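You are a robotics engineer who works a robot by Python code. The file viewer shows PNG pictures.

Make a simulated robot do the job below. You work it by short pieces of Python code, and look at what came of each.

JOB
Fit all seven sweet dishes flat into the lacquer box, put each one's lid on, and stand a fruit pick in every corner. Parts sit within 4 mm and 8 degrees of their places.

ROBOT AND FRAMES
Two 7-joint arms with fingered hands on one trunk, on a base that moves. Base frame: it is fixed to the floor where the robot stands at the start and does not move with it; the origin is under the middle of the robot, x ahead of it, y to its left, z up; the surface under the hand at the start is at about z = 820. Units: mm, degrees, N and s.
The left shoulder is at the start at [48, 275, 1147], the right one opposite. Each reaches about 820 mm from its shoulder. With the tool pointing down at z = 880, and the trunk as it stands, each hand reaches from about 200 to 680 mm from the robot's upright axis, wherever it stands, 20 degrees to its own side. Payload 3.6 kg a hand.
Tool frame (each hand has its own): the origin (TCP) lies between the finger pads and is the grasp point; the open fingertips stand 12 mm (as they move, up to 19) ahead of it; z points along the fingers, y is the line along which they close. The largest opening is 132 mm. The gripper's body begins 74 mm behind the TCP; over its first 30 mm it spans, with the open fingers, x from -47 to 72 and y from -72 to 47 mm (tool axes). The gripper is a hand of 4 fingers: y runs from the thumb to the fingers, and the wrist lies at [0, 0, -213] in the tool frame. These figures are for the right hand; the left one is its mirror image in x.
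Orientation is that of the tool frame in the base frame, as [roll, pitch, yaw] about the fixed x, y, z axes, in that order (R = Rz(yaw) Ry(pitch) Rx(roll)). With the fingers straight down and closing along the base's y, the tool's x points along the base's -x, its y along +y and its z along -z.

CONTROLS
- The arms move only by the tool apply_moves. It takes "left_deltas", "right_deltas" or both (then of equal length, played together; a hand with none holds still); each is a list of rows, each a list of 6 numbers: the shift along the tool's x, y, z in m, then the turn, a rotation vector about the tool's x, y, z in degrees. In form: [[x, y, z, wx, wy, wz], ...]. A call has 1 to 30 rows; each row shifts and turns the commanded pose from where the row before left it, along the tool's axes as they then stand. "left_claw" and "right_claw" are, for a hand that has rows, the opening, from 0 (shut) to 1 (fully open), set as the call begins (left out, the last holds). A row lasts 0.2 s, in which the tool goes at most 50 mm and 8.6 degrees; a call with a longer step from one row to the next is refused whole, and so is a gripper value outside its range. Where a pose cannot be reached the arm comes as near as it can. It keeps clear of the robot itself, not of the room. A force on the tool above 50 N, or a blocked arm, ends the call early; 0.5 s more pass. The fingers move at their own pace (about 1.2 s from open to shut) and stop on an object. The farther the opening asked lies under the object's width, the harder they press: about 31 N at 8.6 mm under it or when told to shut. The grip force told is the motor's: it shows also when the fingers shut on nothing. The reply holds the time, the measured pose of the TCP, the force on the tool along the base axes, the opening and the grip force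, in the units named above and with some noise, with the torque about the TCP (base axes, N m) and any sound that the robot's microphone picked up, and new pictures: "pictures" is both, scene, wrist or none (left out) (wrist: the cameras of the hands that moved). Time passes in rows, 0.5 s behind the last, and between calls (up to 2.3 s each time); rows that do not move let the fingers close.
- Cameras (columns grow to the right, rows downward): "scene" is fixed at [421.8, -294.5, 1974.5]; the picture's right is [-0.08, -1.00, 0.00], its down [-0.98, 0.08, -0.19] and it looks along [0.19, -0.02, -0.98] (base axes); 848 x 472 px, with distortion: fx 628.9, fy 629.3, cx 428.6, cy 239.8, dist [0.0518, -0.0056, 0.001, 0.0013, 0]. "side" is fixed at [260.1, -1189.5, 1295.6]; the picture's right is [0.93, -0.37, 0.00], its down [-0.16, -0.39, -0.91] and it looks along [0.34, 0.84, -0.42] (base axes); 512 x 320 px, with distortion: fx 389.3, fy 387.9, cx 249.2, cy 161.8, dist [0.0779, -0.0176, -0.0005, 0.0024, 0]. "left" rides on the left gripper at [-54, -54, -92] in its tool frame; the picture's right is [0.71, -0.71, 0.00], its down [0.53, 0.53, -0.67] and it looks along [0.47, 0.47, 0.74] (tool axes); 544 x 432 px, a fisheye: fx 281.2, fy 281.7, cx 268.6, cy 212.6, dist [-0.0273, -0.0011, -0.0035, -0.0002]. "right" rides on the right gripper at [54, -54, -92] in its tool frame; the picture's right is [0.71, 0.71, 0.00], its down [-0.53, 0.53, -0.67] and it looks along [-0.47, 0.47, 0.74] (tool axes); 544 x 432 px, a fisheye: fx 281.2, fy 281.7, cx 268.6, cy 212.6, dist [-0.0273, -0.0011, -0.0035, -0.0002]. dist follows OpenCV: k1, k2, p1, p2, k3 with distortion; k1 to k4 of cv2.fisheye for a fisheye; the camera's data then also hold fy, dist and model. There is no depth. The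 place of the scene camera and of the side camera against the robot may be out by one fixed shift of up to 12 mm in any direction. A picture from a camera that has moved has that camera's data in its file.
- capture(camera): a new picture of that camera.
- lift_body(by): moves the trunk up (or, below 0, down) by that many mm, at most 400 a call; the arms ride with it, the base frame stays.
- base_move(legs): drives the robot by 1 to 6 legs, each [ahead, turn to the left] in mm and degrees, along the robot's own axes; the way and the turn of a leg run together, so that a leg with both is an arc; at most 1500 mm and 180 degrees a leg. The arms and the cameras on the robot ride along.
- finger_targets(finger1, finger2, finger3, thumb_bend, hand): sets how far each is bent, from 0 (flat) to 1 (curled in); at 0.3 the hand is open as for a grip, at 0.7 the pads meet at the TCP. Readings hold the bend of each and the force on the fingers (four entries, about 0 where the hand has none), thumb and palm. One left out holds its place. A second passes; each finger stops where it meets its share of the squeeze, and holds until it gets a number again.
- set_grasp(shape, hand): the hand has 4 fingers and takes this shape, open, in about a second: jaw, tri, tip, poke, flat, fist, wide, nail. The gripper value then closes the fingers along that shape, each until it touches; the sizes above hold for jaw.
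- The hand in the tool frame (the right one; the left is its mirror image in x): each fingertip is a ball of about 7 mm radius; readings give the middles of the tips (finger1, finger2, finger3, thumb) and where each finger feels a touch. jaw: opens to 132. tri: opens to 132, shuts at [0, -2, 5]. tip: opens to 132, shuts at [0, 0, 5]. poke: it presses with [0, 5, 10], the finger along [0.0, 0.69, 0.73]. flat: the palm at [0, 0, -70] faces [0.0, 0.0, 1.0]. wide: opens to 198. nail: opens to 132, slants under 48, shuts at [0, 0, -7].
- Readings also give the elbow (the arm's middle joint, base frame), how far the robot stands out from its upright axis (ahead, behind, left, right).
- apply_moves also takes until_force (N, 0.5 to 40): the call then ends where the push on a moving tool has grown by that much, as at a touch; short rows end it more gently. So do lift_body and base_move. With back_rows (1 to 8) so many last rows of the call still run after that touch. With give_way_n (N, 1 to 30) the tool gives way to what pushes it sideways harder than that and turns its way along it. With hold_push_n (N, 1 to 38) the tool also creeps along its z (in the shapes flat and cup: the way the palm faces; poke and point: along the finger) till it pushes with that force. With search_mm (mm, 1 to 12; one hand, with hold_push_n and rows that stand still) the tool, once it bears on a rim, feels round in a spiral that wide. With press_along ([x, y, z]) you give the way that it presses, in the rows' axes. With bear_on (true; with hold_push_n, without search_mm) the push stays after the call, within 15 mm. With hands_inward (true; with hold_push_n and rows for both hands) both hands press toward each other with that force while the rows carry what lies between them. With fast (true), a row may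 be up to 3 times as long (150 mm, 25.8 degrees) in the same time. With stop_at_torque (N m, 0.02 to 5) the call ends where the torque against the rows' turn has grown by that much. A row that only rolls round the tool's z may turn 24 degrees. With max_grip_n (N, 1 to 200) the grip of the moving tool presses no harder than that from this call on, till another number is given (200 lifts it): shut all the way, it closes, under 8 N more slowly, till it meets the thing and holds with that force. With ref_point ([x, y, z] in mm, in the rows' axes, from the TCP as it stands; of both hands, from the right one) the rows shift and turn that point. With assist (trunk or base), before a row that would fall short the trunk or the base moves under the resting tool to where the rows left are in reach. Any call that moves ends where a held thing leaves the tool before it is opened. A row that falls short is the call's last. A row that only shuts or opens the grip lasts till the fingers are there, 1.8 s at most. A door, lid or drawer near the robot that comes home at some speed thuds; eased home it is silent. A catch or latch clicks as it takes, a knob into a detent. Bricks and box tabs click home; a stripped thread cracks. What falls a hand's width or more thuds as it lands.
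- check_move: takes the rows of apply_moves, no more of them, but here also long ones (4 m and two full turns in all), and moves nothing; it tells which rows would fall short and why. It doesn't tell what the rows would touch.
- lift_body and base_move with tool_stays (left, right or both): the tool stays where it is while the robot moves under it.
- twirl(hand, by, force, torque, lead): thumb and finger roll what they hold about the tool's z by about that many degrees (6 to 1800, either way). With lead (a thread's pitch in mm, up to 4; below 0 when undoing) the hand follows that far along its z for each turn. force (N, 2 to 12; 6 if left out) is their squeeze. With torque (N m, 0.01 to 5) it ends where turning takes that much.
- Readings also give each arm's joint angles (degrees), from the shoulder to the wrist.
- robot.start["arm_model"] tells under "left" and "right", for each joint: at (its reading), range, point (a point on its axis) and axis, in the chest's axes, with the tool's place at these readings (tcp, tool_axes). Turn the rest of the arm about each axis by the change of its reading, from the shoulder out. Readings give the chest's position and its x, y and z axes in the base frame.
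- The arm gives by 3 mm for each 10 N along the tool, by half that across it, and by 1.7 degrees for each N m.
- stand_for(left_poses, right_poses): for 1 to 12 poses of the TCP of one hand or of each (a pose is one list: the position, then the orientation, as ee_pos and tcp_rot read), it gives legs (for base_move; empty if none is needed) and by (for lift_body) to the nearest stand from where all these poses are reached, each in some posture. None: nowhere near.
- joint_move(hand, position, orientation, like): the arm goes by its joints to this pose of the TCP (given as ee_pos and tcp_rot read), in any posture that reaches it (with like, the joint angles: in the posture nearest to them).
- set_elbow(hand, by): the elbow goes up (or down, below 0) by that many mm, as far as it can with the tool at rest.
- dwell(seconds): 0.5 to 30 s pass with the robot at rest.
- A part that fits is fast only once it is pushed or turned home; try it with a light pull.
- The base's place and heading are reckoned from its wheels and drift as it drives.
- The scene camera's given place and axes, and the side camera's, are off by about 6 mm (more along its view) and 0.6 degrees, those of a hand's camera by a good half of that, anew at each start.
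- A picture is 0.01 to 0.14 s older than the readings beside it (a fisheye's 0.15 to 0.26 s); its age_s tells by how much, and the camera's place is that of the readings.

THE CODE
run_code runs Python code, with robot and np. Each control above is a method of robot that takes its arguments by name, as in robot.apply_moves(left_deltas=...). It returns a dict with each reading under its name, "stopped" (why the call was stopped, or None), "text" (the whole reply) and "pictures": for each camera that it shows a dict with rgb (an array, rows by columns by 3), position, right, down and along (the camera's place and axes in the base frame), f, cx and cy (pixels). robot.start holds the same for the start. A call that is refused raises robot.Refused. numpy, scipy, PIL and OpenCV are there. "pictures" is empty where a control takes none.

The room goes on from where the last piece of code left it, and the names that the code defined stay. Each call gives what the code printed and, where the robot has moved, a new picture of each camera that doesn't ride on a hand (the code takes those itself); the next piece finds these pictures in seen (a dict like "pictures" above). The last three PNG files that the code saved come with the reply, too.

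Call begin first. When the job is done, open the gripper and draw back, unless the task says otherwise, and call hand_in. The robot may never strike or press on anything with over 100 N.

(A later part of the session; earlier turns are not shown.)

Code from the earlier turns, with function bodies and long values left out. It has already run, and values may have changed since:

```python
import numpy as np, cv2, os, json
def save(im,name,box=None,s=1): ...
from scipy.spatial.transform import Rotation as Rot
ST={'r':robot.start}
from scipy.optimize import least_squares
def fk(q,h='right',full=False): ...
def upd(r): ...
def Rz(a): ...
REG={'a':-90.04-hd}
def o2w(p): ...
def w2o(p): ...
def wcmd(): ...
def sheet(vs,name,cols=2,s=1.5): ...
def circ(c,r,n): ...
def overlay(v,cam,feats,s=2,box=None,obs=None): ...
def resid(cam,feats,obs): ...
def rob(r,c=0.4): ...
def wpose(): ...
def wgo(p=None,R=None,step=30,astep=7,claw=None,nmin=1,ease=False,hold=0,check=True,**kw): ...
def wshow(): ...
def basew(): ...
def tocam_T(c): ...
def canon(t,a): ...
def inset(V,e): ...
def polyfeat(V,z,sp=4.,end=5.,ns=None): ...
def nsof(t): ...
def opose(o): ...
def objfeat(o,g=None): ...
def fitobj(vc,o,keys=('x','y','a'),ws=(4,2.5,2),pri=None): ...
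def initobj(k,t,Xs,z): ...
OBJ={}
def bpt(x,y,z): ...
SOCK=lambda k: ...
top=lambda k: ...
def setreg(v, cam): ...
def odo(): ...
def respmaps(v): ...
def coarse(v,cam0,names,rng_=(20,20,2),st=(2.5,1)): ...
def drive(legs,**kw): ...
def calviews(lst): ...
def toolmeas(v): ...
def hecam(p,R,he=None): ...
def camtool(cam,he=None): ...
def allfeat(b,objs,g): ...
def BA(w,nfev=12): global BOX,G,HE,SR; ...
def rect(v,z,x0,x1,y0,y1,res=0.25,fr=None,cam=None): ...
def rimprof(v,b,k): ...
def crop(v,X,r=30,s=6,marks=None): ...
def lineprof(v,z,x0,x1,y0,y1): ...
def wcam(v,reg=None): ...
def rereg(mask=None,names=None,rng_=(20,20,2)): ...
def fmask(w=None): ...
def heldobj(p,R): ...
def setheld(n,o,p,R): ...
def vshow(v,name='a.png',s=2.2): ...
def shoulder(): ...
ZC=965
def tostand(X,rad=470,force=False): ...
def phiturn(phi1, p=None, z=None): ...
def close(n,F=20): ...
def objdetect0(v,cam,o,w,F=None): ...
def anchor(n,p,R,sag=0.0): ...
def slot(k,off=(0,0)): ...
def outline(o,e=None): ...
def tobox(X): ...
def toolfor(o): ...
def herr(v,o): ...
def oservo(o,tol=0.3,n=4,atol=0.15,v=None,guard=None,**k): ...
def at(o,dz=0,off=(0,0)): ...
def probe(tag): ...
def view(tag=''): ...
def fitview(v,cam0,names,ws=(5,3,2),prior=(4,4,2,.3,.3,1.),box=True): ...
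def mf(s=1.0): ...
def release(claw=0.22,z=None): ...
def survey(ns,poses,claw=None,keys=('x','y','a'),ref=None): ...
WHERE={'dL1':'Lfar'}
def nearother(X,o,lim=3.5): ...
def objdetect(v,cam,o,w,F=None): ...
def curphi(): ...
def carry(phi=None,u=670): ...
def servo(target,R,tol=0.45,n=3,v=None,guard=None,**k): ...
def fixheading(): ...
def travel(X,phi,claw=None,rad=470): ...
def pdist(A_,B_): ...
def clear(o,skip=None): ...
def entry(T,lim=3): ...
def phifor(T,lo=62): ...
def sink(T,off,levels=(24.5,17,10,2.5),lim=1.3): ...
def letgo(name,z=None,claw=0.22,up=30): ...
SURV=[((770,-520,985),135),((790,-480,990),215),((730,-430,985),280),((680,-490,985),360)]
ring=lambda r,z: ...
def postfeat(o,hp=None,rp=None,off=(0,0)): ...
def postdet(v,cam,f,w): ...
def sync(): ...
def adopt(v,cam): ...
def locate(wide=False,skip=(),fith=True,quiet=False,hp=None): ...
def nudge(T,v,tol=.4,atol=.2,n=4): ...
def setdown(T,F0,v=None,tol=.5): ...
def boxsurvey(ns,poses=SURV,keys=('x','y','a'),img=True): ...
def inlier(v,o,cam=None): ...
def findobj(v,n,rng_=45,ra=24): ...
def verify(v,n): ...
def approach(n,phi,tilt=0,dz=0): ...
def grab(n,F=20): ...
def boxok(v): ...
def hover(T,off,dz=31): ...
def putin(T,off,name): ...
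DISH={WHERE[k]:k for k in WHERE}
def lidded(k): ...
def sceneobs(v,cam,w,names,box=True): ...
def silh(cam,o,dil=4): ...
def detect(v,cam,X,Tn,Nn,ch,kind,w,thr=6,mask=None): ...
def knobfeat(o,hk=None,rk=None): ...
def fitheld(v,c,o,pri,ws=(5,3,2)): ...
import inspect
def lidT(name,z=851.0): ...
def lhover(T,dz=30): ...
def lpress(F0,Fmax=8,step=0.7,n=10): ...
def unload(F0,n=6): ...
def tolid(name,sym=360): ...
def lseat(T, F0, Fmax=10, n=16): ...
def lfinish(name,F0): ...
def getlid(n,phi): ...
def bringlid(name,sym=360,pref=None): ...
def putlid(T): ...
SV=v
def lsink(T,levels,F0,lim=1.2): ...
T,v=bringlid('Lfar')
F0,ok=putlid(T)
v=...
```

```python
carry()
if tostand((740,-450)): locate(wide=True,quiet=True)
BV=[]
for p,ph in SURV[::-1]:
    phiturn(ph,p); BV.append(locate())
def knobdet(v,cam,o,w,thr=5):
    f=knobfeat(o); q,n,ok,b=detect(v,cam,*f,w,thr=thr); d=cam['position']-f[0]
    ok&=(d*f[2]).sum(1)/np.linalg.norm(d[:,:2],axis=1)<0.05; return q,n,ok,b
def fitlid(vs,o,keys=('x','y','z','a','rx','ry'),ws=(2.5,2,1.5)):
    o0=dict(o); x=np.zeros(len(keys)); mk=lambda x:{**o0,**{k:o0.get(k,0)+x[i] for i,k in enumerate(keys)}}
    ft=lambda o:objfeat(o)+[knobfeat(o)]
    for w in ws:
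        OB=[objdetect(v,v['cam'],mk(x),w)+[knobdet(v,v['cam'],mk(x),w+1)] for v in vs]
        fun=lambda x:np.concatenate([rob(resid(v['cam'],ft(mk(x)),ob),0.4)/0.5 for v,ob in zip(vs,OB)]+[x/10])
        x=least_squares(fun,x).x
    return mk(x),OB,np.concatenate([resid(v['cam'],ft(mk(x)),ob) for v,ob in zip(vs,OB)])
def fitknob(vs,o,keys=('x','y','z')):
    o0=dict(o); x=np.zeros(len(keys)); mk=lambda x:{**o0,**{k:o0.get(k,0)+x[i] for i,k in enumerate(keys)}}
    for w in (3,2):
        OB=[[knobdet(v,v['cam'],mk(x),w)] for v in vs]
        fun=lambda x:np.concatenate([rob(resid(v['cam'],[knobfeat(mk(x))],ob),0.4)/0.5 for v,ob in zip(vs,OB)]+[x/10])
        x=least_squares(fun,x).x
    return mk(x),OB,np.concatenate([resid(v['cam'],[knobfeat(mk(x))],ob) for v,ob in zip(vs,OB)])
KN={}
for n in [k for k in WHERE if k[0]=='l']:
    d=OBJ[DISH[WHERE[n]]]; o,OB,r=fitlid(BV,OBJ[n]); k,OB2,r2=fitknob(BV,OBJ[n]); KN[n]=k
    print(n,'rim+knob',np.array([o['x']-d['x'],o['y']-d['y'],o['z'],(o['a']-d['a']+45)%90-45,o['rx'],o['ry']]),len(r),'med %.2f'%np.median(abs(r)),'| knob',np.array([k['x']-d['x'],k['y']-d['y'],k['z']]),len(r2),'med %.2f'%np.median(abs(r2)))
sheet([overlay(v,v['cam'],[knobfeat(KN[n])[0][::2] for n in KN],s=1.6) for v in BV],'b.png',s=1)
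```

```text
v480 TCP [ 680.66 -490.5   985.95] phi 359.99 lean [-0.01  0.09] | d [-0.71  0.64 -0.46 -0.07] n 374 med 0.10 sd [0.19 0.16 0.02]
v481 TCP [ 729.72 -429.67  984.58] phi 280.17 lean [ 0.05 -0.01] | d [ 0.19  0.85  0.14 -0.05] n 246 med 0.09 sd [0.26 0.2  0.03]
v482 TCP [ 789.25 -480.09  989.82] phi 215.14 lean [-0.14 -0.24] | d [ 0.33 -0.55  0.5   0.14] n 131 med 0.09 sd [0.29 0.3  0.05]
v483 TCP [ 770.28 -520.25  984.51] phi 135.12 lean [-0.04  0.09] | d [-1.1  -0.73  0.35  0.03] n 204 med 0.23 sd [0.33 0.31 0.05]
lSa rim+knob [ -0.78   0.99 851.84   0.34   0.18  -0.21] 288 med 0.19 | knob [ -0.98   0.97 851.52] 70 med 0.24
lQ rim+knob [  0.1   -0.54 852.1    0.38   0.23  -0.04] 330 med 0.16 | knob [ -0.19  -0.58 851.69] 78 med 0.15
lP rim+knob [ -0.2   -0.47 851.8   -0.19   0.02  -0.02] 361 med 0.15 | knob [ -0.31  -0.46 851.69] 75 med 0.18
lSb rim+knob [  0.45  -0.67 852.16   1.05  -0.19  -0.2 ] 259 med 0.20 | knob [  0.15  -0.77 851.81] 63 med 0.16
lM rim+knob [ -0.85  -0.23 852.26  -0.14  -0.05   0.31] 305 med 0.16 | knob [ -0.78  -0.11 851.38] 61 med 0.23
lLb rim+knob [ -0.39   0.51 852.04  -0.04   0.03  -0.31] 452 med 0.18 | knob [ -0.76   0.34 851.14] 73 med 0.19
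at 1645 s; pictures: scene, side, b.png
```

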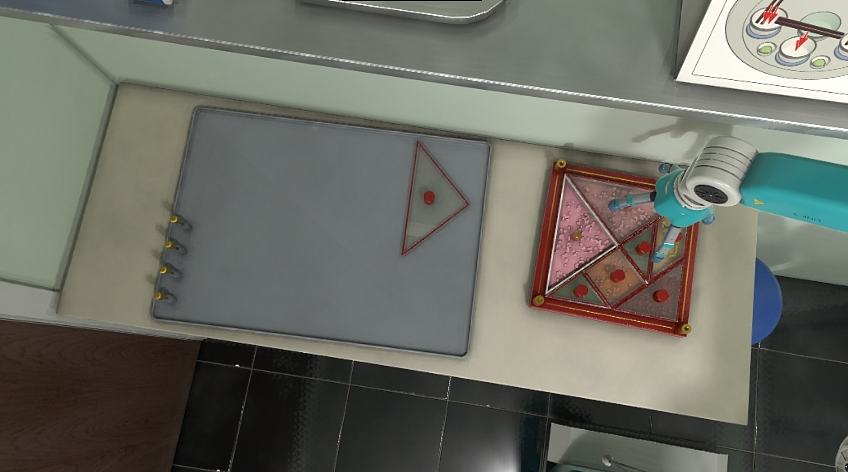

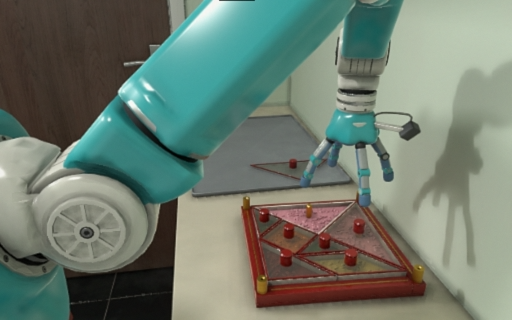

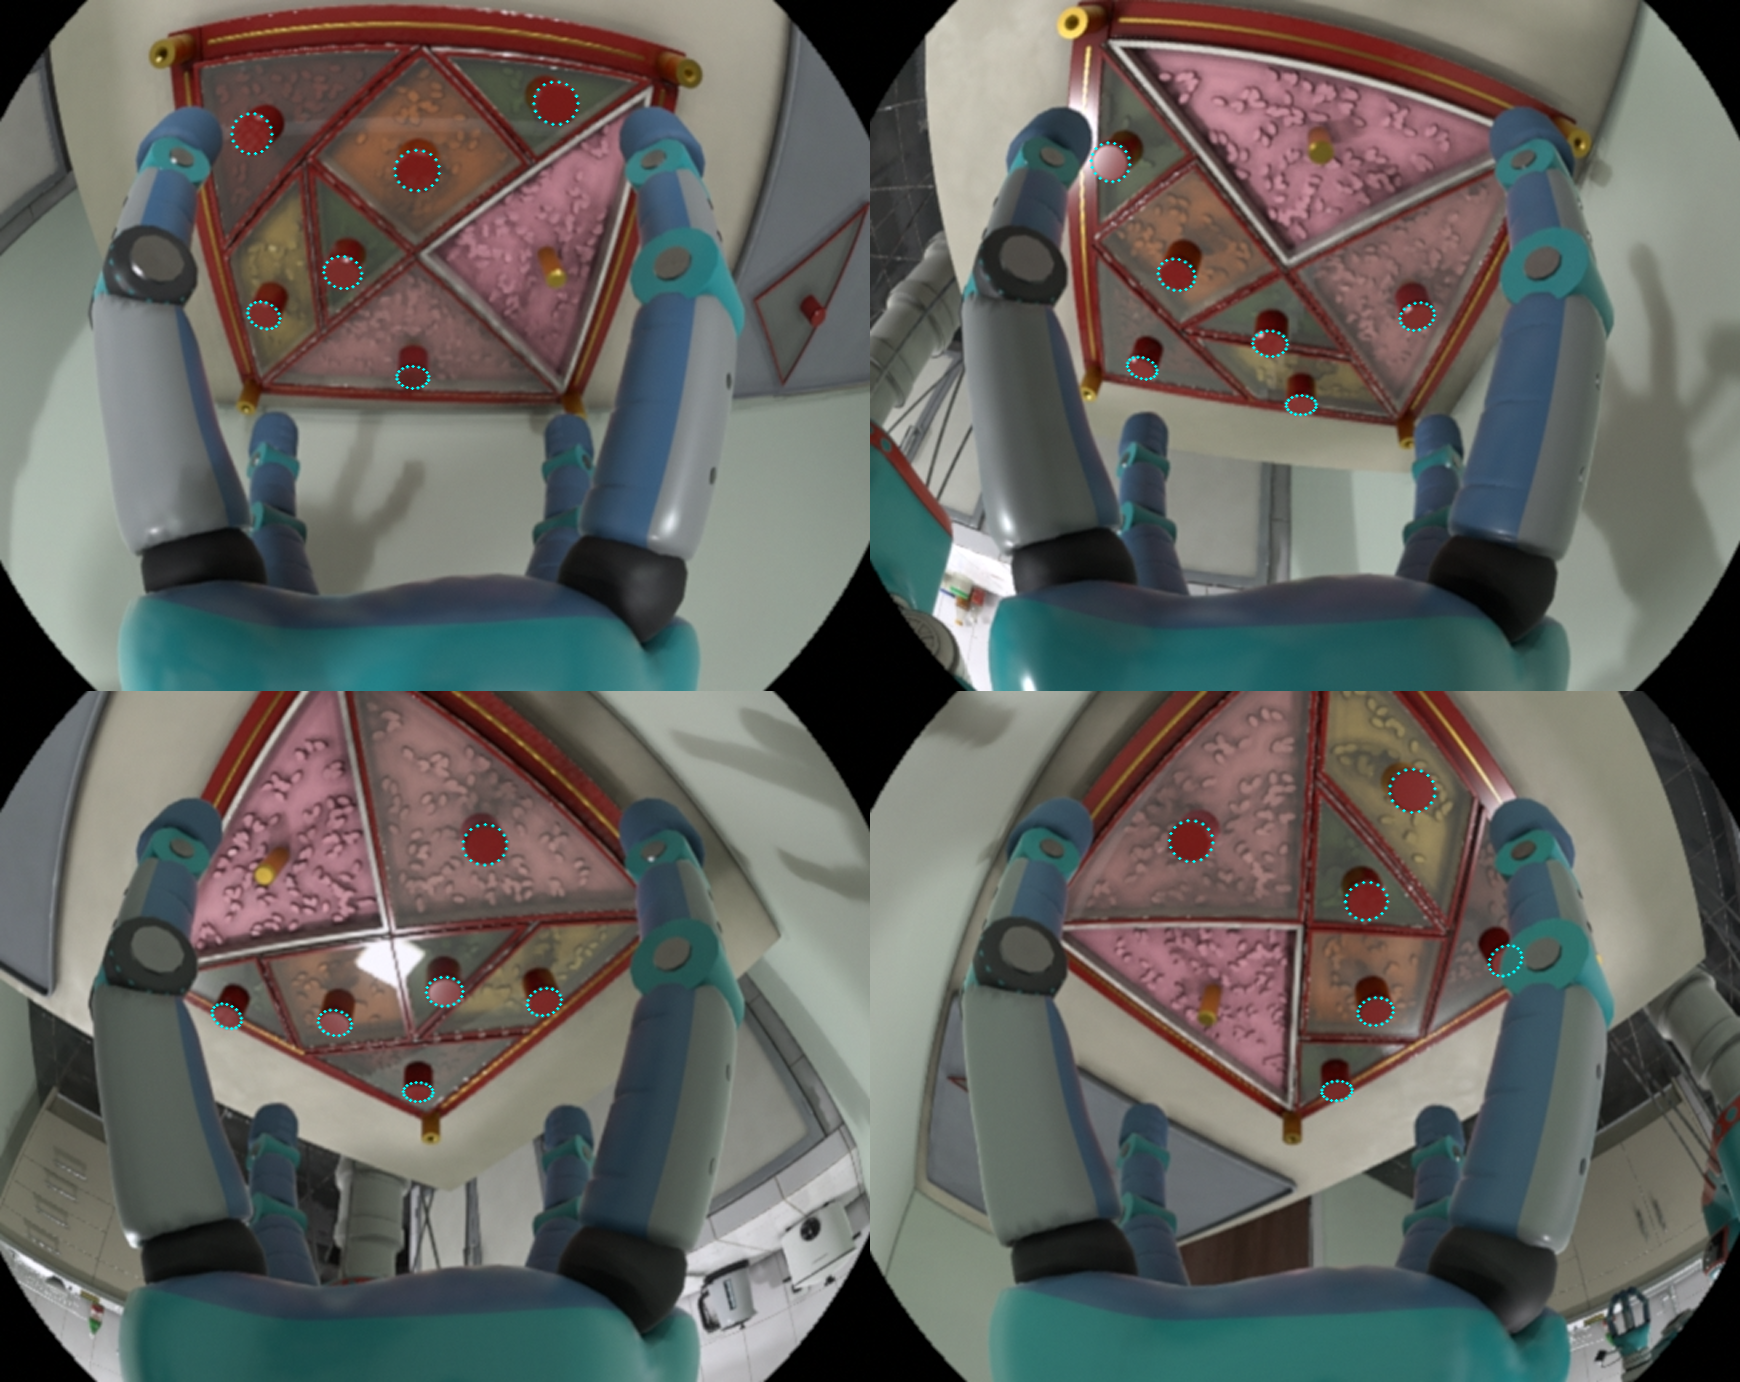

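```python
for n in KN:
    o,_,_=fitlid(BV,OBJ[n]); OBJ[n].update(x=KN[n]['x'],y=KN[n]['y'],z=KN[n]['z'],a=o['a'])
_sceneobs0=sceneobs
def sceneobs(v,cam,w,names,box=True):
    F,O=_sceneobs0(v,cam,w,names,box)
    for k in names:
        if k in KN and np.linalg.norm(top(k)-cam['position'])<330:
            F.append(knobfeat(KN[k])); O.append(knobdet(v,cam,KN[k],min(w,4),thr=6))
    return F,O
o,OB,r=fitobj([(v,v['cam']) for v in BV],OBJ['dL2']); print(o,len(r),np.median(abs(r)))
v=locate(); 
v=getlid('lLa',91.6); T,v=bringlid('Lleft')
```

```text
{'k': 'd', 't': 'L', 'x': np.float64(739.7599637314628), 'y': np.float64(-416.81071843049125), 'a': np.float64(-92.25867420204887), 'z': 828.3} 470 0.12469930237555207
v484 TCP [ 770.32 -520.11  984.59] phi 135.15 lean [-0.09  0.08] | d [0.23 0.1  0.43 0.02] n 304 med 0.20 sd [0.22 0.2  0.03]
v485 TCP [ 671.86 -105.4   964.87] phi 451.42 lean [ 0.17 -0.14] | coarse [43.4 -0.5  2.   0.   5.9] d [ 0.98 -0.16 -0.02 -0.1 ] n 108 med 0.05 sd [0.33 0.34 0.05]
base [ 152.24 -498.73   89.39]
(107, 107)
  servo v488 [-0.04 -0.54  0.34] [-0.25  0.1  -0.31] sd [0.2  0.18 0.07]
  servo v489 [0.26 0.37 0.46] [-0.05 -0.29  0.03] sd [0.17 0.15 0.07]
seen (70, 70) (70, 70) (51, 51) F [-0.12  0.12 -0.19]
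t 1663.3 W [ 774.  -143.9  850.1] phi 451.6 err [-0.5 -0.7  0.8] [0.1 0.2 0. ] F [1.0, 0.0, 0.3] w 37.5 g 0.0 q [-63. 132.  17.  82. -42.  46. 116.] elb [ 692. -355. 1248.]
grip 17.7 10.4 [10.1, 9.8, 9.1, 0.0, 8.6, 0.1] F [-0.03, 0.08, 0.18]
v490 TCP [ 774.42 -142.94  850.02] phi 451.57 lean [-0.3   0.09] | d [0. 0. 0. 0.] n 0 med nan sd [1.5 1.5 0.3]
    held [ 774.88 -143.15  827.48  -88.56   -0.01    0.11] n 102 med 0.09 inhand [-0.21 -0.52  4.53]
v491 TCP [ 775.26 -144.14  862.78] phi 451.58 lean [-0.3   0.11] | d [0. 0. 0. 0.] n 0 med nan sd [1.5 1.5 0.3]
    held [ 775.74 -144.34  839.94  -88.54   -0.     -0.01] n 102 med 0.10 inhand [-0.19 -0.51  4.84]
F [-0.21  0.08 -0.31]
v492 TCP [ 670.78 -105.76  965.36] phi 451.55 lean [-0.16 -0.22] | d [0. 0. 0. 0.] n 0 med nan sd [1.5 1.5 0.3]
    held [ 671.05 -106.05  942.67  -88.62   -0.34   -0.08] n 100 med 0.09 inhand [-0.06 -0.3   4.68]
{'k': 'l', 't': 'L', 'x': np.float64(739.7817772500881), 'y': np.float64(-416.79410383847346), 'a': np.float64(-92.26728549061983), 'z': 851.0} 87.90235548364501
v493 TCP [ 667.66 -416.97  964.35] phi 448.16 lean [0.14 0.22] | coarse [123.9  -0.5   4.5   0.   57.8] d [ 1.14 -0.15 -1.28  0.2 ] n 171 med 0.13 sd [0.24 0.26 0.04]
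  v494 err [-0.63 -0.21  0.42 -0.25 -0.05  0.36] sd [0.24 0.2  0.04] F [-0.07, -0.07, -0.61]
  v495 err [ 0.21  0.05  0.3   0.23  0.05 -0.08] sd [0.23 0.2  0.04] F [-0.14, 0.11, -0.32]
('box 0/0', {'dL1': (0, 42), 'dL2': (0, 0), 'dM': (0, 5), 'dP': (0, 0), 'dS1': (0, 0), 'dS2': (0, 56), 'dQ': (0, 39), 'lSa': (0, 0), 'lQ': (39, 39), 'lP': (0, 0), 'lSb': (37, 43), 'lM': (5, 5), 'lLb': (27, 27)})
  v496 err [ 1.    0.34  0.98  0.18 -0.06 -0.13] sd [0.21 0.16 0.05] F [-0.11, 0.1, -0.48]
  v497 err [ 1.    0.28  0.95  0.18 -0.04 -0.12] sd [0.21 0.16 0.05] F [-0.11, 0.09, -0.69]
  v498 err [-0.4  -0.19 -0.06  0.22  0.04 -0.16] sd [0.21 0.15 0.04] F [-0.18, 0.23, -0.62]
  v499 err [-0.49  0.17 -0.14 -0.31  0.03 -0.12] sd [0.22 0.15 0.04] F [0.05, -0.24, -0.45]
  v500 err [-0.48  0.16 -0.12 -0.3   0.04 -0.11] sd [0.22 0.16 0.04] F [0.05, 0.04, -0.61]
('box 0/0', {'dL1': (0, 55), 'dL2': (0, 0), 'dM': (0, 0), 'dP': (0, 0), 'dS1': (0, 0), 'dS2': (0, 59), 'dQ': (0, 39), 'lSa': (0, 0), 'lQ': (37, 37), 'lP': (0, 0), 'lSb': (42, 47), 'lM': (0, 0), 'lLb': (26, 26)})
t 1692.6 W [ 739.9 -417.3  904.6] phi 448.2 err [ 0.1 -0.6  0.9] [-0.1 -0.   0.2] F [-0.5, -0.5, -0.2] w 18.6 g 10.8 q [-54. 136.  17.  82. -42.  54. 124.] elb [ 671. -658. 1273.]
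at 1693 s; pictures: scene, side, a.png, b.png
```

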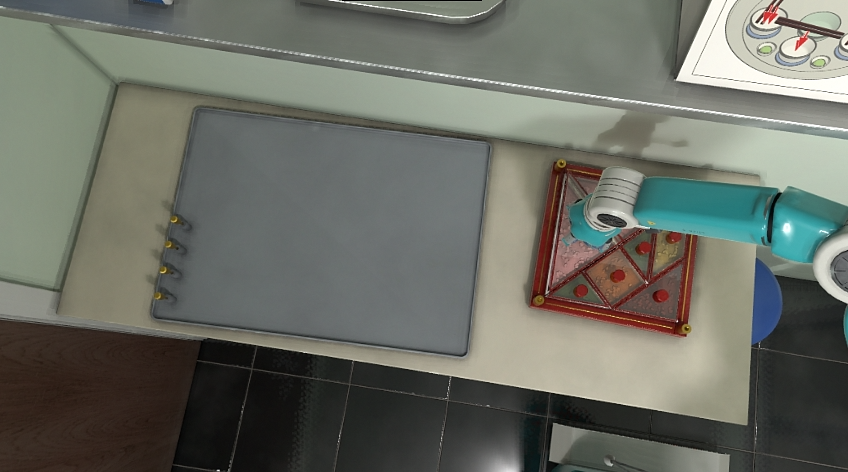

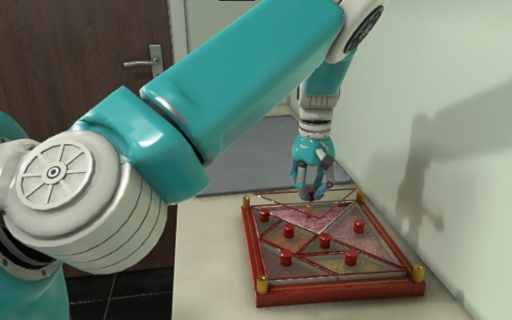

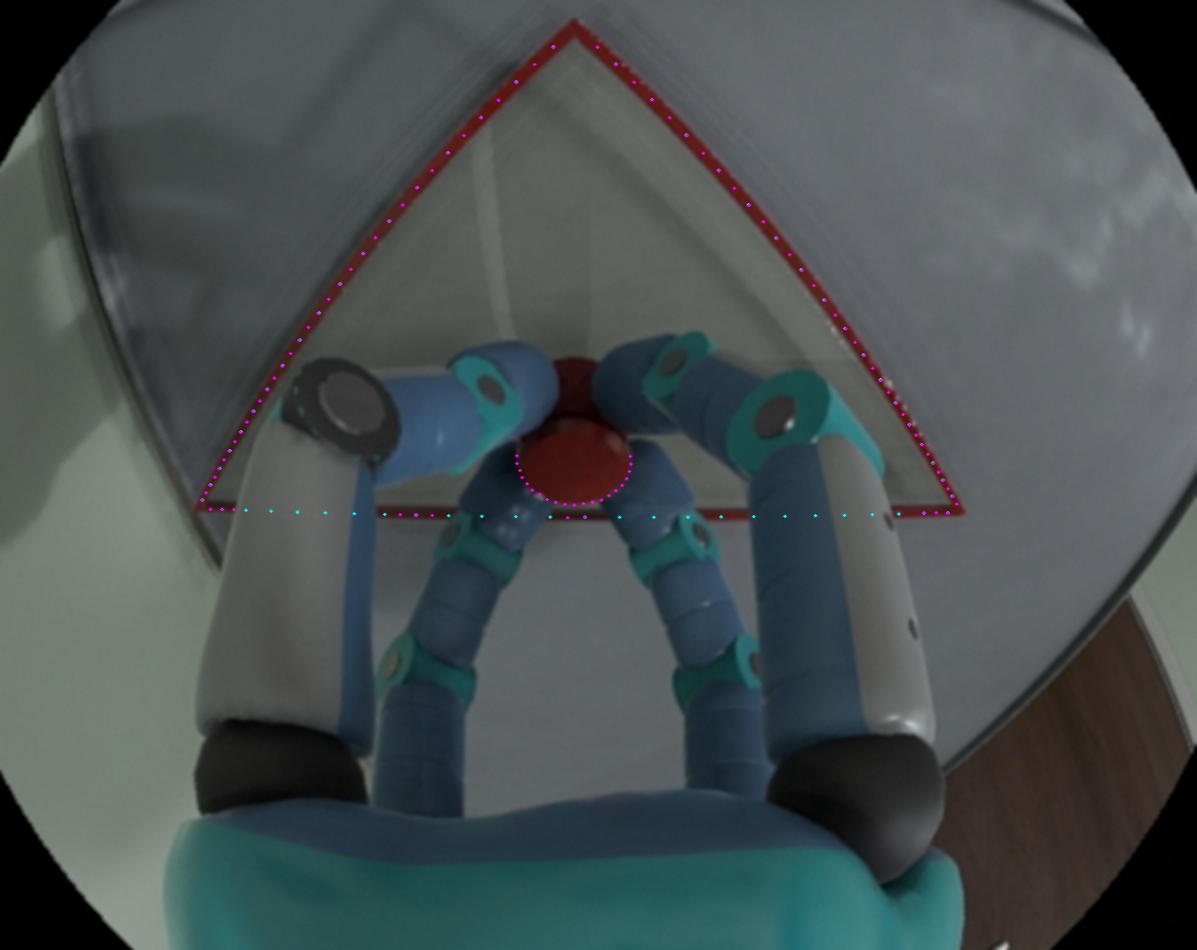

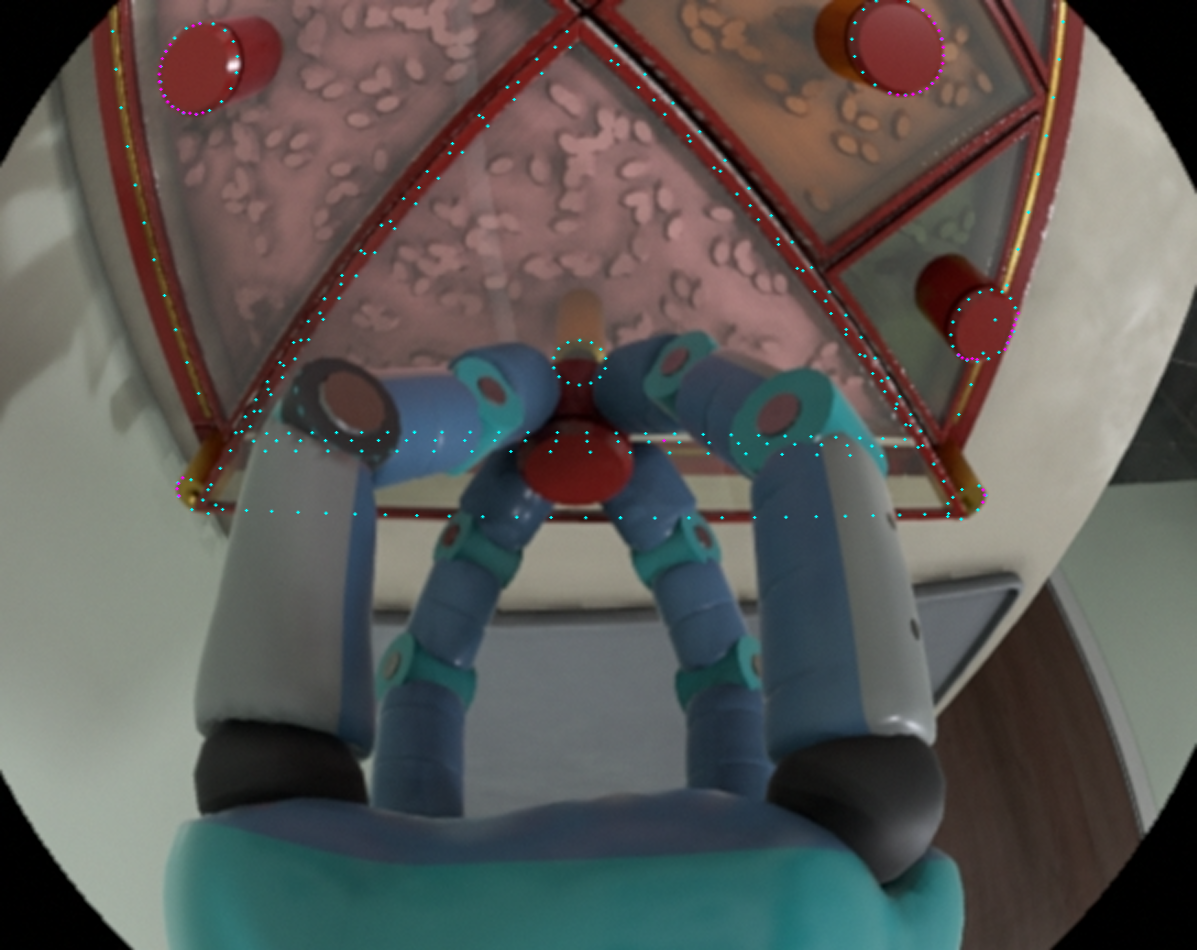

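```python
F0,ok=putlid(T)
if ok:
    unload(F0); v=locate(fith=False,quiet=True)
    n=release(0.28,851.4); WHERE[n]='Lleft'
    p,R=wcmd(); wgo(p+[0,0,34],step=8,until_force=5); wshow()
    r=upd(robot.set_elbow(hand='right',by=-110)); sync(); print(r['text'].split('\n')[0]); wshow()
    wgo((p[0],p[1],ZC),ease=True); wgo(claw=1.0,hold=6); v=locate(); save(v['rgb'],'b.png',s=2); wshow()
```

```text
dz 24.5 err [ 0.21  0.03  0.18  0.18  0.07 -0.17] dF [-0.07 -0.23  0.01] z 875.32
  dz 21 err [ 1.11 -0.49  0.16  0.15  0.01 -0.14] dF [-0.34  0.2  -0.22] z 871.84
  dz 15 err [-0.83 -0.52 -0.49  0.24 -0.03  0.39] dF [-0.2   0.01  0.09] z 866.49
  dz 8 err [-0.25  0.34  0.03 -0.35  0.05 -0.14] dF [ 0.05 -0.07  0.12] z 858.97
  dz 5.2 err [ 0.33  0.36  0.47 -0.32  0.15 -0.12] dF [-0.07  0.07 -0.05] z 855.73
  z 855.90 err [ 0.18  0.56 -0.33  0.1  -0.1 ] dF [ 0.13  0.23 -0.01] 
  z 854.74 err [-0.09 -0.2   0.2  -0.38  0.29] dF [-0.18 -0.05 -0.2 ] 
  z 852.73 err [-0.36  0.21  0.19 -0.28  0.24] dF [ 0.06  0.   -0.09] 
  z 851.47 err [ 0.08 -0.28  0.15  0.07  0.13] dF [ 0.49 -0.09  0.13] 
  z 850.66 err [-0.14  0.07  0.18  0.01  0.11] dF [-0.25 -0.19  0.25] 
  z 850.03 err [-0.06 -0.17  0.18 -0.01  0.11] dF [ 0.11 -0.17  4.05] 
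  z 849.85 err [-0.   -0.34  0.17 -0.07  0.16] dF [ 0.68 -0.34  6.32] 
  z 849.53 err [-0.06 -0.4   0.17 -0.15  0.22] dF [ 0.61 -1.3   9.72] 
True
t 1723.1 W [ 739.6 -415.5  872.8] phi 447.7 err [0.1 0.8 1.2] [ 0.  -0.1  0. ] F [0.8, -1.4, 9.6] w 19.3 g 14.8 q [-62. 138.  19.  80. -39.  49. 124.] elb [ 668. -638. 1256.]
  unloaded [-0.07 -0.27  0.66]
t 1734.0 W [ 739.6 -417.1  907.6] phi 447.8 err [ 0.8 -0.1  0.6] [-0.  -0.1  0.1] F [-0.1, 0.0, -0.5] w 37.3 g 0.1 q [-54. 135.  17.  82. -42.  54. 126.] elb [ 674. -659. 1272.]
NOTE: right hand out of reach, approached as far as the arm can: row 1
time: 1735.2
t 1735.2 W [ 739.8 -417.5  907.4] phi 447.7 err [0. 0. 0.] [0. 0. 0.] F [-0.9, 0.2, 0.0] w 37.3 g 0.2 q [-66. 128.  39.  81. -57.  62. 133.] elb [ 696. -674. 1242.]
v515 TCP [ 738.52 -415.8   965.01] phi 447.64 lean [-0.16  0.11] | d [ 0.17 -0.43 -0.06 -0.14] n 88 med 0.15 sd [0.25 0.22 0.06]
t 1739.8 W [ 737.4 -415.6  965.2] phi 447.7 err [-1.1  0.2  0.2] [-0.1 -0.   0.1] F [0.2, 0.0, 0.0] w 132.1 g 0.0 q [-49. 128.  29.  81. -54.  69. 132.] elb [ 690. -691. 1266.]
at 1740 s; pictures: scene, side, a.png, b.png
```

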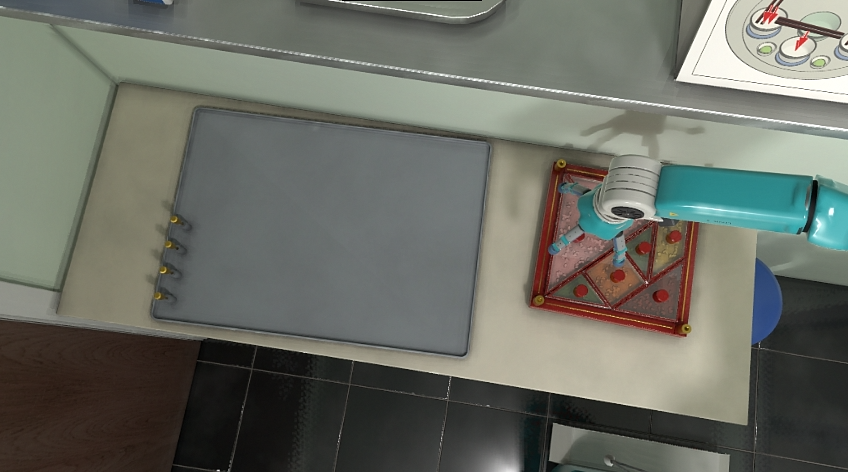

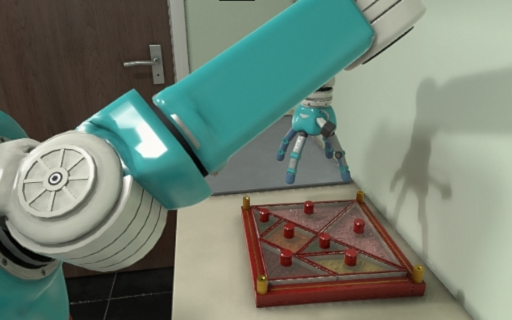

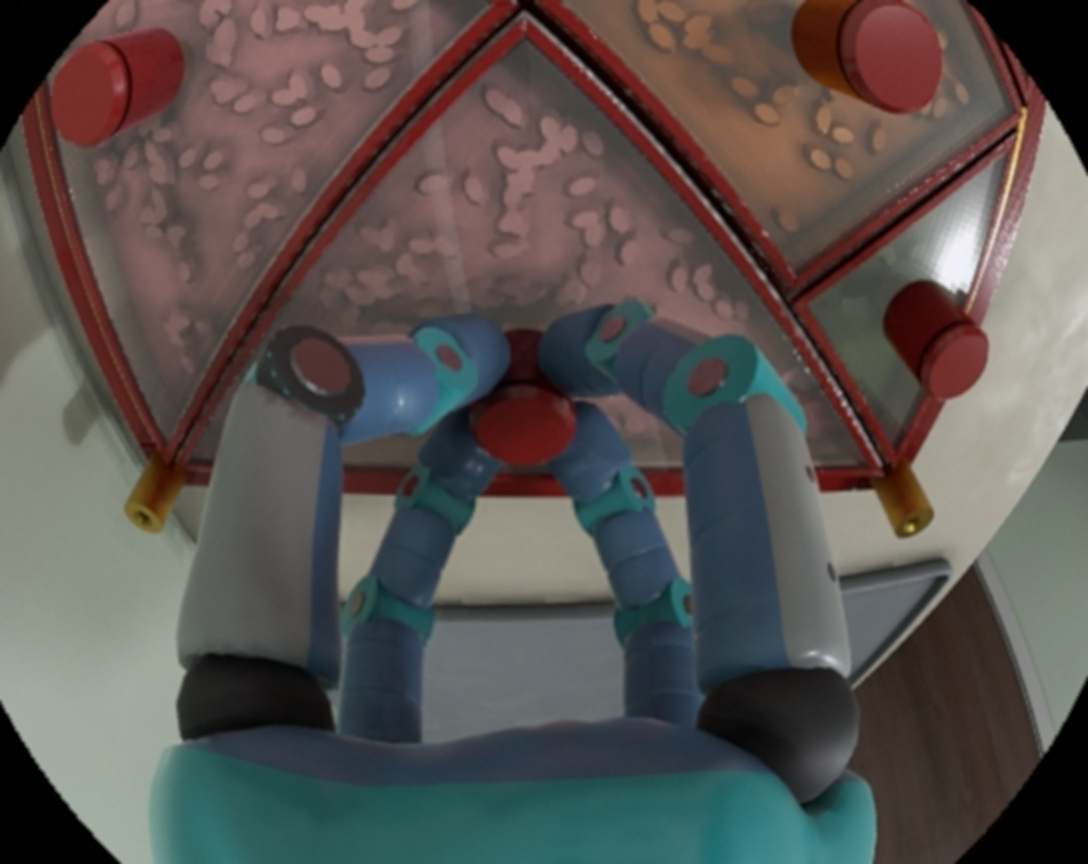

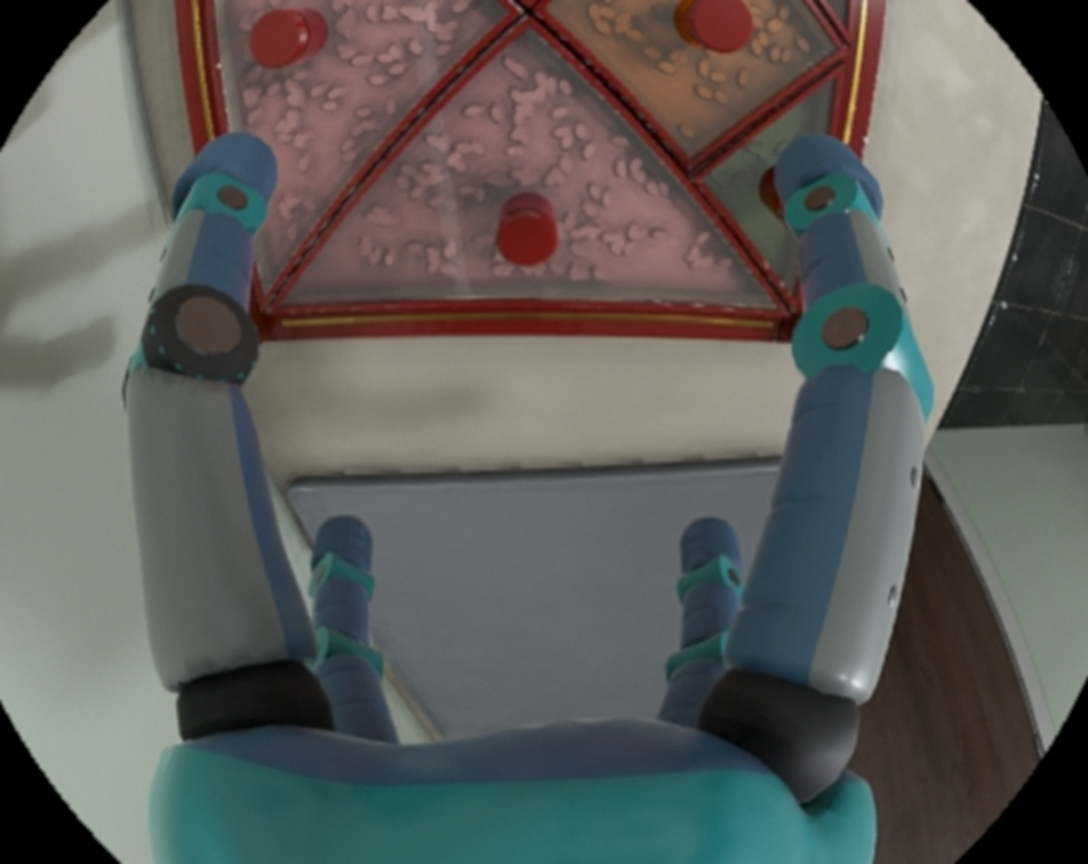

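```python
am=robot.start['arm_model']['right']; print(am if not isinstance(am,dict) else {k:am[k] for k in am})
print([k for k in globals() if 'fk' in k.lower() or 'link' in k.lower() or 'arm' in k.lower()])
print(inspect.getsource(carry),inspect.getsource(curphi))
wgo((670,shoulder()[1]+350,ZC),ease=True); wshow()
r=upd(robot.set_elbow(hand='right',by=-120)); sync(); print(r['text'].split('\n')[0]); wshow()
```

```text
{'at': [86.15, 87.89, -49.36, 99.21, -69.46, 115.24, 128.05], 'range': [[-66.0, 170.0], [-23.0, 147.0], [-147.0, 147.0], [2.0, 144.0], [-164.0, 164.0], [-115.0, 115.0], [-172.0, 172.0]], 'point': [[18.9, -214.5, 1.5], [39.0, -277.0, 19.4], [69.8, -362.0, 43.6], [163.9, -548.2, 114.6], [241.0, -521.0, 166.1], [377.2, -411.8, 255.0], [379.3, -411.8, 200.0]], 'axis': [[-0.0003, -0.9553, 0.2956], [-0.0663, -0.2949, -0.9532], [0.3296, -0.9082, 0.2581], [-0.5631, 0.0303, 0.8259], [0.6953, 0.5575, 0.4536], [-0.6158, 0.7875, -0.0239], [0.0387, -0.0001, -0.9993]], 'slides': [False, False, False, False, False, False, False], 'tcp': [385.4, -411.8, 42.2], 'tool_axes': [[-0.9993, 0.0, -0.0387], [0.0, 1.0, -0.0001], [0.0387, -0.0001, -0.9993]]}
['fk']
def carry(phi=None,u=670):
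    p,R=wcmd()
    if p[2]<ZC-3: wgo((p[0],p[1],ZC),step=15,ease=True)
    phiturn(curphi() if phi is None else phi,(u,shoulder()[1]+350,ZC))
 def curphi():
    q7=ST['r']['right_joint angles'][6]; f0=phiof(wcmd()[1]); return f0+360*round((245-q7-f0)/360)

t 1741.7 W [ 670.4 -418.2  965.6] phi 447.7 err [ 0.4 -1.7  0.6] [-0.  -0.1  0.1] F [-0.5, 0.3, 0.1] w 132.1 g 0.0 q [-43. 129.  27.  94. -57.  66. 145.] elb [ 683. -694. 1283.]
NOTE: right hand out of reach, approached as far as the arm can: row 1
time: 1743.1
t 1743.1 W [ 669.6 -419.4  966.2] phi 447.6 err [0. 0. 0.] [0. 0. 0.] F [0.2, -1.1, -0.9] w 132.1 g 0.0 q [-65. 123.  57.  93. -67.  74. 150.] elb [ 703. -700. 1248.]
at 1743 s; pictures: scene, side
```

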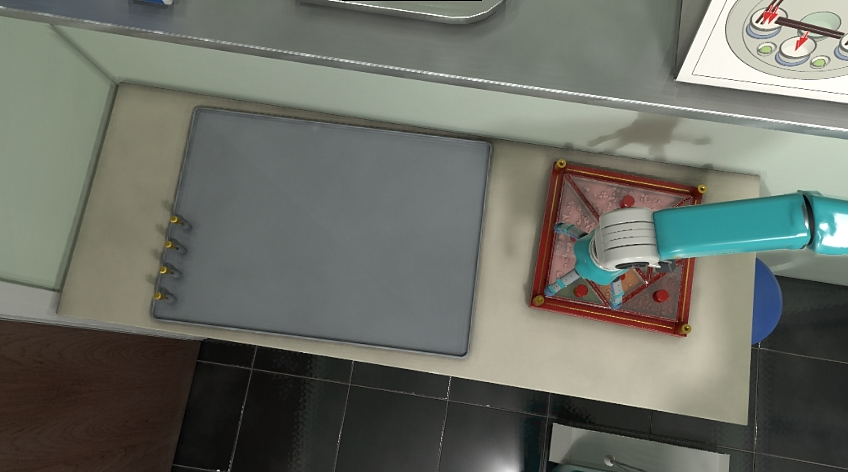

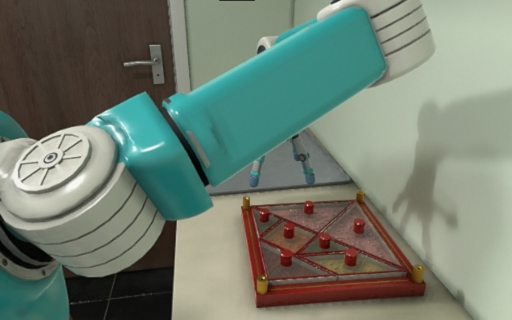

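```python
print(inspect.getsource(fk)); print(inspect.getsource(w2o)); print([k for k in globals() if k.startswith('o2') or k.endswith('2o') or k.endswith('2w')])
phiturn(245,(600,shoulder()[1]+350,1000)); wshow()
```

```text
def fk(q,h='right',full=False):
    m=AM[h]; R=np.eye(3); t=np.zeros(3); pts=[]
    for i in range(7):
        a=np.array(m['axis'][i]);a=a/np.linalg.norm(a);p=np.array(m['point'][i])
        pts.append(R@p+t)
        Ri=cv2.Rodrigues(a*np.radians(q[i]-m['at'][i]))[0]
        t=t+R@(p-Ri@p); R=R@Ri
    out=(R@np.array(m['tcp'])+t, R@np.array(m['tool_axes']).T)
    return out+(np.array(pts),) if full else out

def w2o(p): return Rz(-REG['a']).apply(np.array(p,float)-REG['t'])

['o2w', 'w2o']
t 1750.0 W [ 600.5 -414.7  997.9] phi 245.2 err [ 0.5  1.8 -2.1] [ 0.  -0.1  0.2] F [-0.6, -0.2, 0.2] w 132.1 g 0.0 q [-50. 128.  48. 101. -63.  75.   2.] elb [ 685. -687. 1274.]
at 1750 s; pictures: scene, side
```

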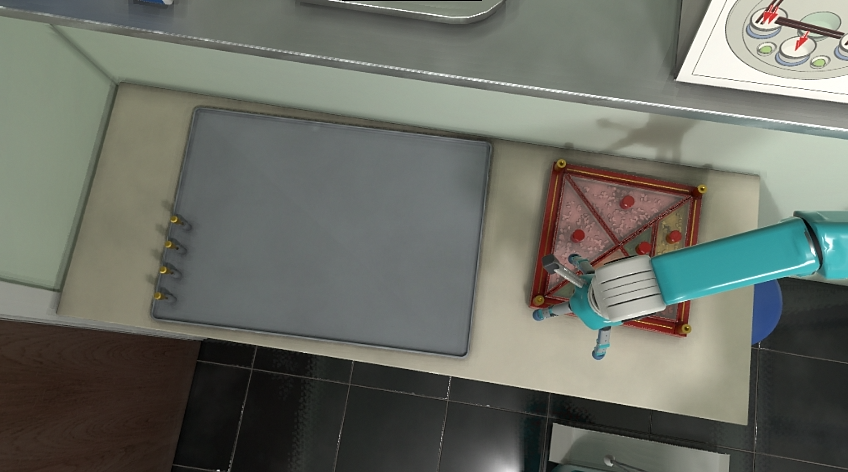

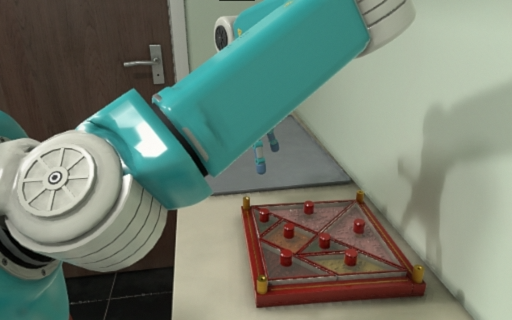

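```python
r=ST['r']; q0=np.array(r['right_joint angles']); CP=np.array(r['chest position']); CA=np.array(r['chest axes']).T
def fkw(q):
    p,R,pts=fk(q,full=True); return o2w(CA@p+CP),Rz(REG['a']).as_matrix()@CA@R,np.array([o2w(CA@x+CP) for x in pts])
p0,R0,_=fkw(q0); print(p0,wpose()[0])
def ik(p,R,like,w=0.02):
    f=lambda q:(lambda a:np.r_[a[0]-p,200*Rot.from_matrix(a[1]@R.T).as_rotvec(),w*(q-like)])(fkw(q))
    return least_squares(f,np.array(like,float)).x
q1=ik(p0,R0,[40,90,-27,105,-85,98,10]); print(q1)
for s in np.linspace(0,1,11):
    p,R,pts=fkw(q0+(q1-q0)*s); print('%.1f'%s,'tcp',p.round(),'z',R[:,2].round(2),'elb',pts[3].round(),'wrist',pts[5].round())
```

```text
[ 599.27 -415.24 1001.68] [ 600.52 -414.69  997.9 ]
[ 46.01  86.73 -27.29 107.62 -83.82 102.67  12.61]
0.0 tcp [ 599. -415. 1002.] z [ 0.  0. -1.] elb [ 683. -686. 1277.] wrist [ 599. -416. 1215.]
0.1 tcp [ 630. -426. 1019.] z [ 0.03  0.03 -1.  ] elb [ 693. -709. 1277.] wrist [ 623. -432. 1232.]
0.2 tcp [ 654. -438. 1029.] z [ 0.05  0.04 -1.  ] elb [ 703. -730. 1270.] wrist [ 644. -448. 1242.]
0.3 tcp [ 671. -449. 1032.] z [ 0.05  0.05 -1.  ] elb [ 713. -745. 1257.] wrist [ 661. -461. 1245.]
0.4 tcp [ 680. -457. 1030.] z [ 0.03  0.06 -1.  ] elb [ 722. -754. 1239.] wrist [ 673. -469. 1243.]
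0.5 tcp [ 682. -460. 1024.] z [ 0.01  0.05 -1.  ] elb [ 730. -756. 1220.] wrist [ 680. -472. 1236.]
0.6 tcp [ 677. -458. 1015.] z [-0.01  0.05 -1.  ] elb [ 735. -751. 1199.] wrist [ 679. -468. 1228.]
0.7 tcp [ 665. -452. 1007.] z [-0.03  0.04 -1.  ] elb [ 738. -738. 1180.] wrist [ 671. -460. 1220.]
0.8 tcp [ 647. -442. 1001.] z [-0.04  0.02 -1.  ] elb [ 738. -719. 1164.] wrist [ 655. -447. 1214.]
0.9 tcp [ 625. -429.  999.] z [-0.03  0.01 -1.  ] elb [ 734. -695. 1153.] wrist [ 630. -431. 1212.]
1.0 tcp [ 599. -415. 1002.] z [ 0.  0. -1.] elb [ 726. -667. 1148.] wrist [ 599. -416. 1215.]
at 1750 s; pictures: none, as the robot has not moved
```

```python
r=ST['r']
def reposture(like=[40,90,-27,105,-85,98,10]):
    global CP,CA
    r=ST['r']; q0=np.array(r['right_joint angles']); CP=np.array(r['chest position']); CA=np.array(r['chest axes']).T
    p0,R0,_=fkw(q0); q1=ik(p0,R0,like[:6]+[q0[6]+10])
    P=np.array([fkw(q0+(q1-q0)*s)[0] for s in np.linspace(0,1,11)]); assert P[:,0].max()<740 and P[:,2].min()>960,P
    r=upd(robot.joint_move(hand='right',position=list(r['right_ee_pos']),orientation=list(r['right_tcp_rot']),like=[float(x) for x in q1])); sync(); print(r['stopped'],r['text'].split('\n')[0]); wshow()
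reposture()
v=locate(wide=True)
BV=[]
for p,ph in [((680,-490,985),360),((730,-430,985),280),((745,-470,985),215),((740,-520,985),135),((720,-540,985),90)]:
    phiturn(ph,p); BV.append(locate()); wshow()
for n in [k for k in WHERE if k[0]=='l']:
    d=OBJ[DISH[WHERE[n]]]; o,OB,r=fitlid(BV,OBJ[n]); k,OB2,r2=fitknob(BV,OBJ[n])
    if n not in KN: KN[n]=k; OBJ[n].update(x=k['x'],y=k['y'],z=k['z'],a=o['a'])
    print(n,'rim+knob',np.array([o['x']-d['x'],o['y']-d['y'],o['z'],(o['a']-d['a']+45)%90-45,o['rx'],o['ry']]),len(r),'med %.2f'%np.median(abs(r)),'| knob',np.array([k['x']-d['x'],k['y']-d['y'],k['z']]),len(r2),'med %.2f'%np.median(abs(r2)))
sheet(BV[:4],'b.png',s=1.5)
```

```text
None time: 1753.7
t 1753.7 W [ 601.7 -413.8  997.9] phi 245.1 err [0. 0. 0.] [0. 0. 0.] F [-0.3, 0.3, -0.5] w 132.1 g 0.1 q [ 45.  86. -26. 107. -85. 103.  12.] elb [ 727. -665. 1143.]
v516 TCP [ 601.51 -412.98  998.05] phi 245.16 lean [-0.07  0.23] | coarse [187.8  -0.5  -0.5   0.  113.5] d [0.01 0.7  0.45 0.17] n 160 med 0.15 sd [0.28 0.26 0.04]
v517 TCP [ 679.8  -490.05  985.33] phi 359.87 lean [ 0.01 -0.19] | d [ 0.43 -0.66 -0.32 -0.08] n 222 med 0.12 sd [0.18 0.22 0.03]
t 1759.4 W [ 680.2 -490.5  985. ] phi 359.9 err [ 0.3 -0.5 -0.3] [-0.1  0.  -0. ] F [-0.1, -0.2, 0.0] w 132.1 g 0.1 q [  20.  120.  -27.  112.  -65.   74. -123.] elb [ 713. -768. 1273.]
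v518 TCP [ 729.85 -429.82  985.14] phi 280.27 lean [ 0.42 -0.2 ] | d [ 0.11  0.48 -0.55 -0.03] n 217 med 0.11 sd [0.28 0.22 0.03]
t 1763.4 W [ 729.7 -430.   985.8] phi 280.3 err [-0.2 -0.2  0.7] [-0.  -0.1  0. ] F [-0.7, 0.1, 0.8] w 132.1 g 0.1 q [ 31.  97. -23.  92. -82.  95. -48.] elb [ 738. -717. 1173.]
v519 TCP [ 745.16 -470.24  985.29] phi 214.98 lean [0.06 0.17] | d [-0.34  0.85  0.19  0.03] n 138 med 0.21 sd [0.27 0.26 0.05]
t 1767.0 W [ 744.6 -470.9  984.9] phi 215.0 err [-0.5 -0.8 -0.2] [ 0.  -0.1 -0. ] F [-0.3, 0.0, -0.1] w 132.1 g 0.1 q [ 19. 113. -25.  96. -68.  80.  11.] elb [ 728. -760. 1237.]
v520 TCP [ 739.96 -520.47  984.78] phi 135.03 lean [0.   0.01] | d [ 0.46  0.09 -0.76 -0.02] n 154 med 0.13 sd [0.23 0.23 0.04]
t 1771.0 W [ 739.5 -520.6  984.7] phi 135.1 err [-0.5 -0.2 -0.1] [-0.  0.  0.] F [0.7, -0.4, -0.6] w 132.1 g 0.1 q [ 12. 132. -37. 106. -51.  62.  81.] elb [ 678. -776. 1324.]
v521 TCP [ 720.06 -539.81  984.88] phi 449.86 lean [-0.37 -0.  ] | d [ 0.    0.42 -0.35  0.05] n 215 med 0.15 sd [0.21 0.2  0.03]
t 1774.2 W [ 719.7 -539.7  985. ] phi 449.8 err [-0.4  0.2  0.1] [-0.1  0.2 -0.1] F [0.0, -0.7, 0.0] w 132.1 g 0.0 q [ 13. 138. -40. 113. -47.  57. 125.] elb [ 659. -784. 1342.]
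lSa rim+knob [ -0.7    0.94 851.75   0.32   0.03  -0.25] 375 med 0.20 | knob [ -0.89   0.91 851.65] 92 med 0.10
lQ rim+knob [  0.03  -0.63 851.8    0.3   -0.03  -0.41] 408 med 0.21 | knob [ -0.15  -0.64 851.49] 78 med 0.18
lP rim+knob [ -0.35  -0.37 851.93  -0.25  -0.05  -0.11] 426 med 0.15 | knob [ -0.37  -0.32 851.65] 91 med 0.15
lSb rim+knob [  0.31  -0.88 852.29   1.03  -0.16  -0.28] 336 med 0.15 | knob [ -0.05  -0.97 852.42] 67 med 0.20
lM rim+knob [ -0.9   -0.11 851.91  -0.08   0.13   0.04] 450 med 0.20 | knob [ -1.02  -0.09 851.32] 94 med 0.14
lLb rim+knob [ -0.32   0.29 851.93  -0.13  -0.01  -0.14] 512 med 0.20 | knob [ -0.7    0.28 851.25] 91 med 0.18
lLa rim+knob [ -1.06   0.04 851.86  -0.24   0.13   0.15] 566 med 0.18 | knob [ -1.07  -0.15 851.16] 98 med 0.20
at 1774 s; pictures: scene, side, b.png
```

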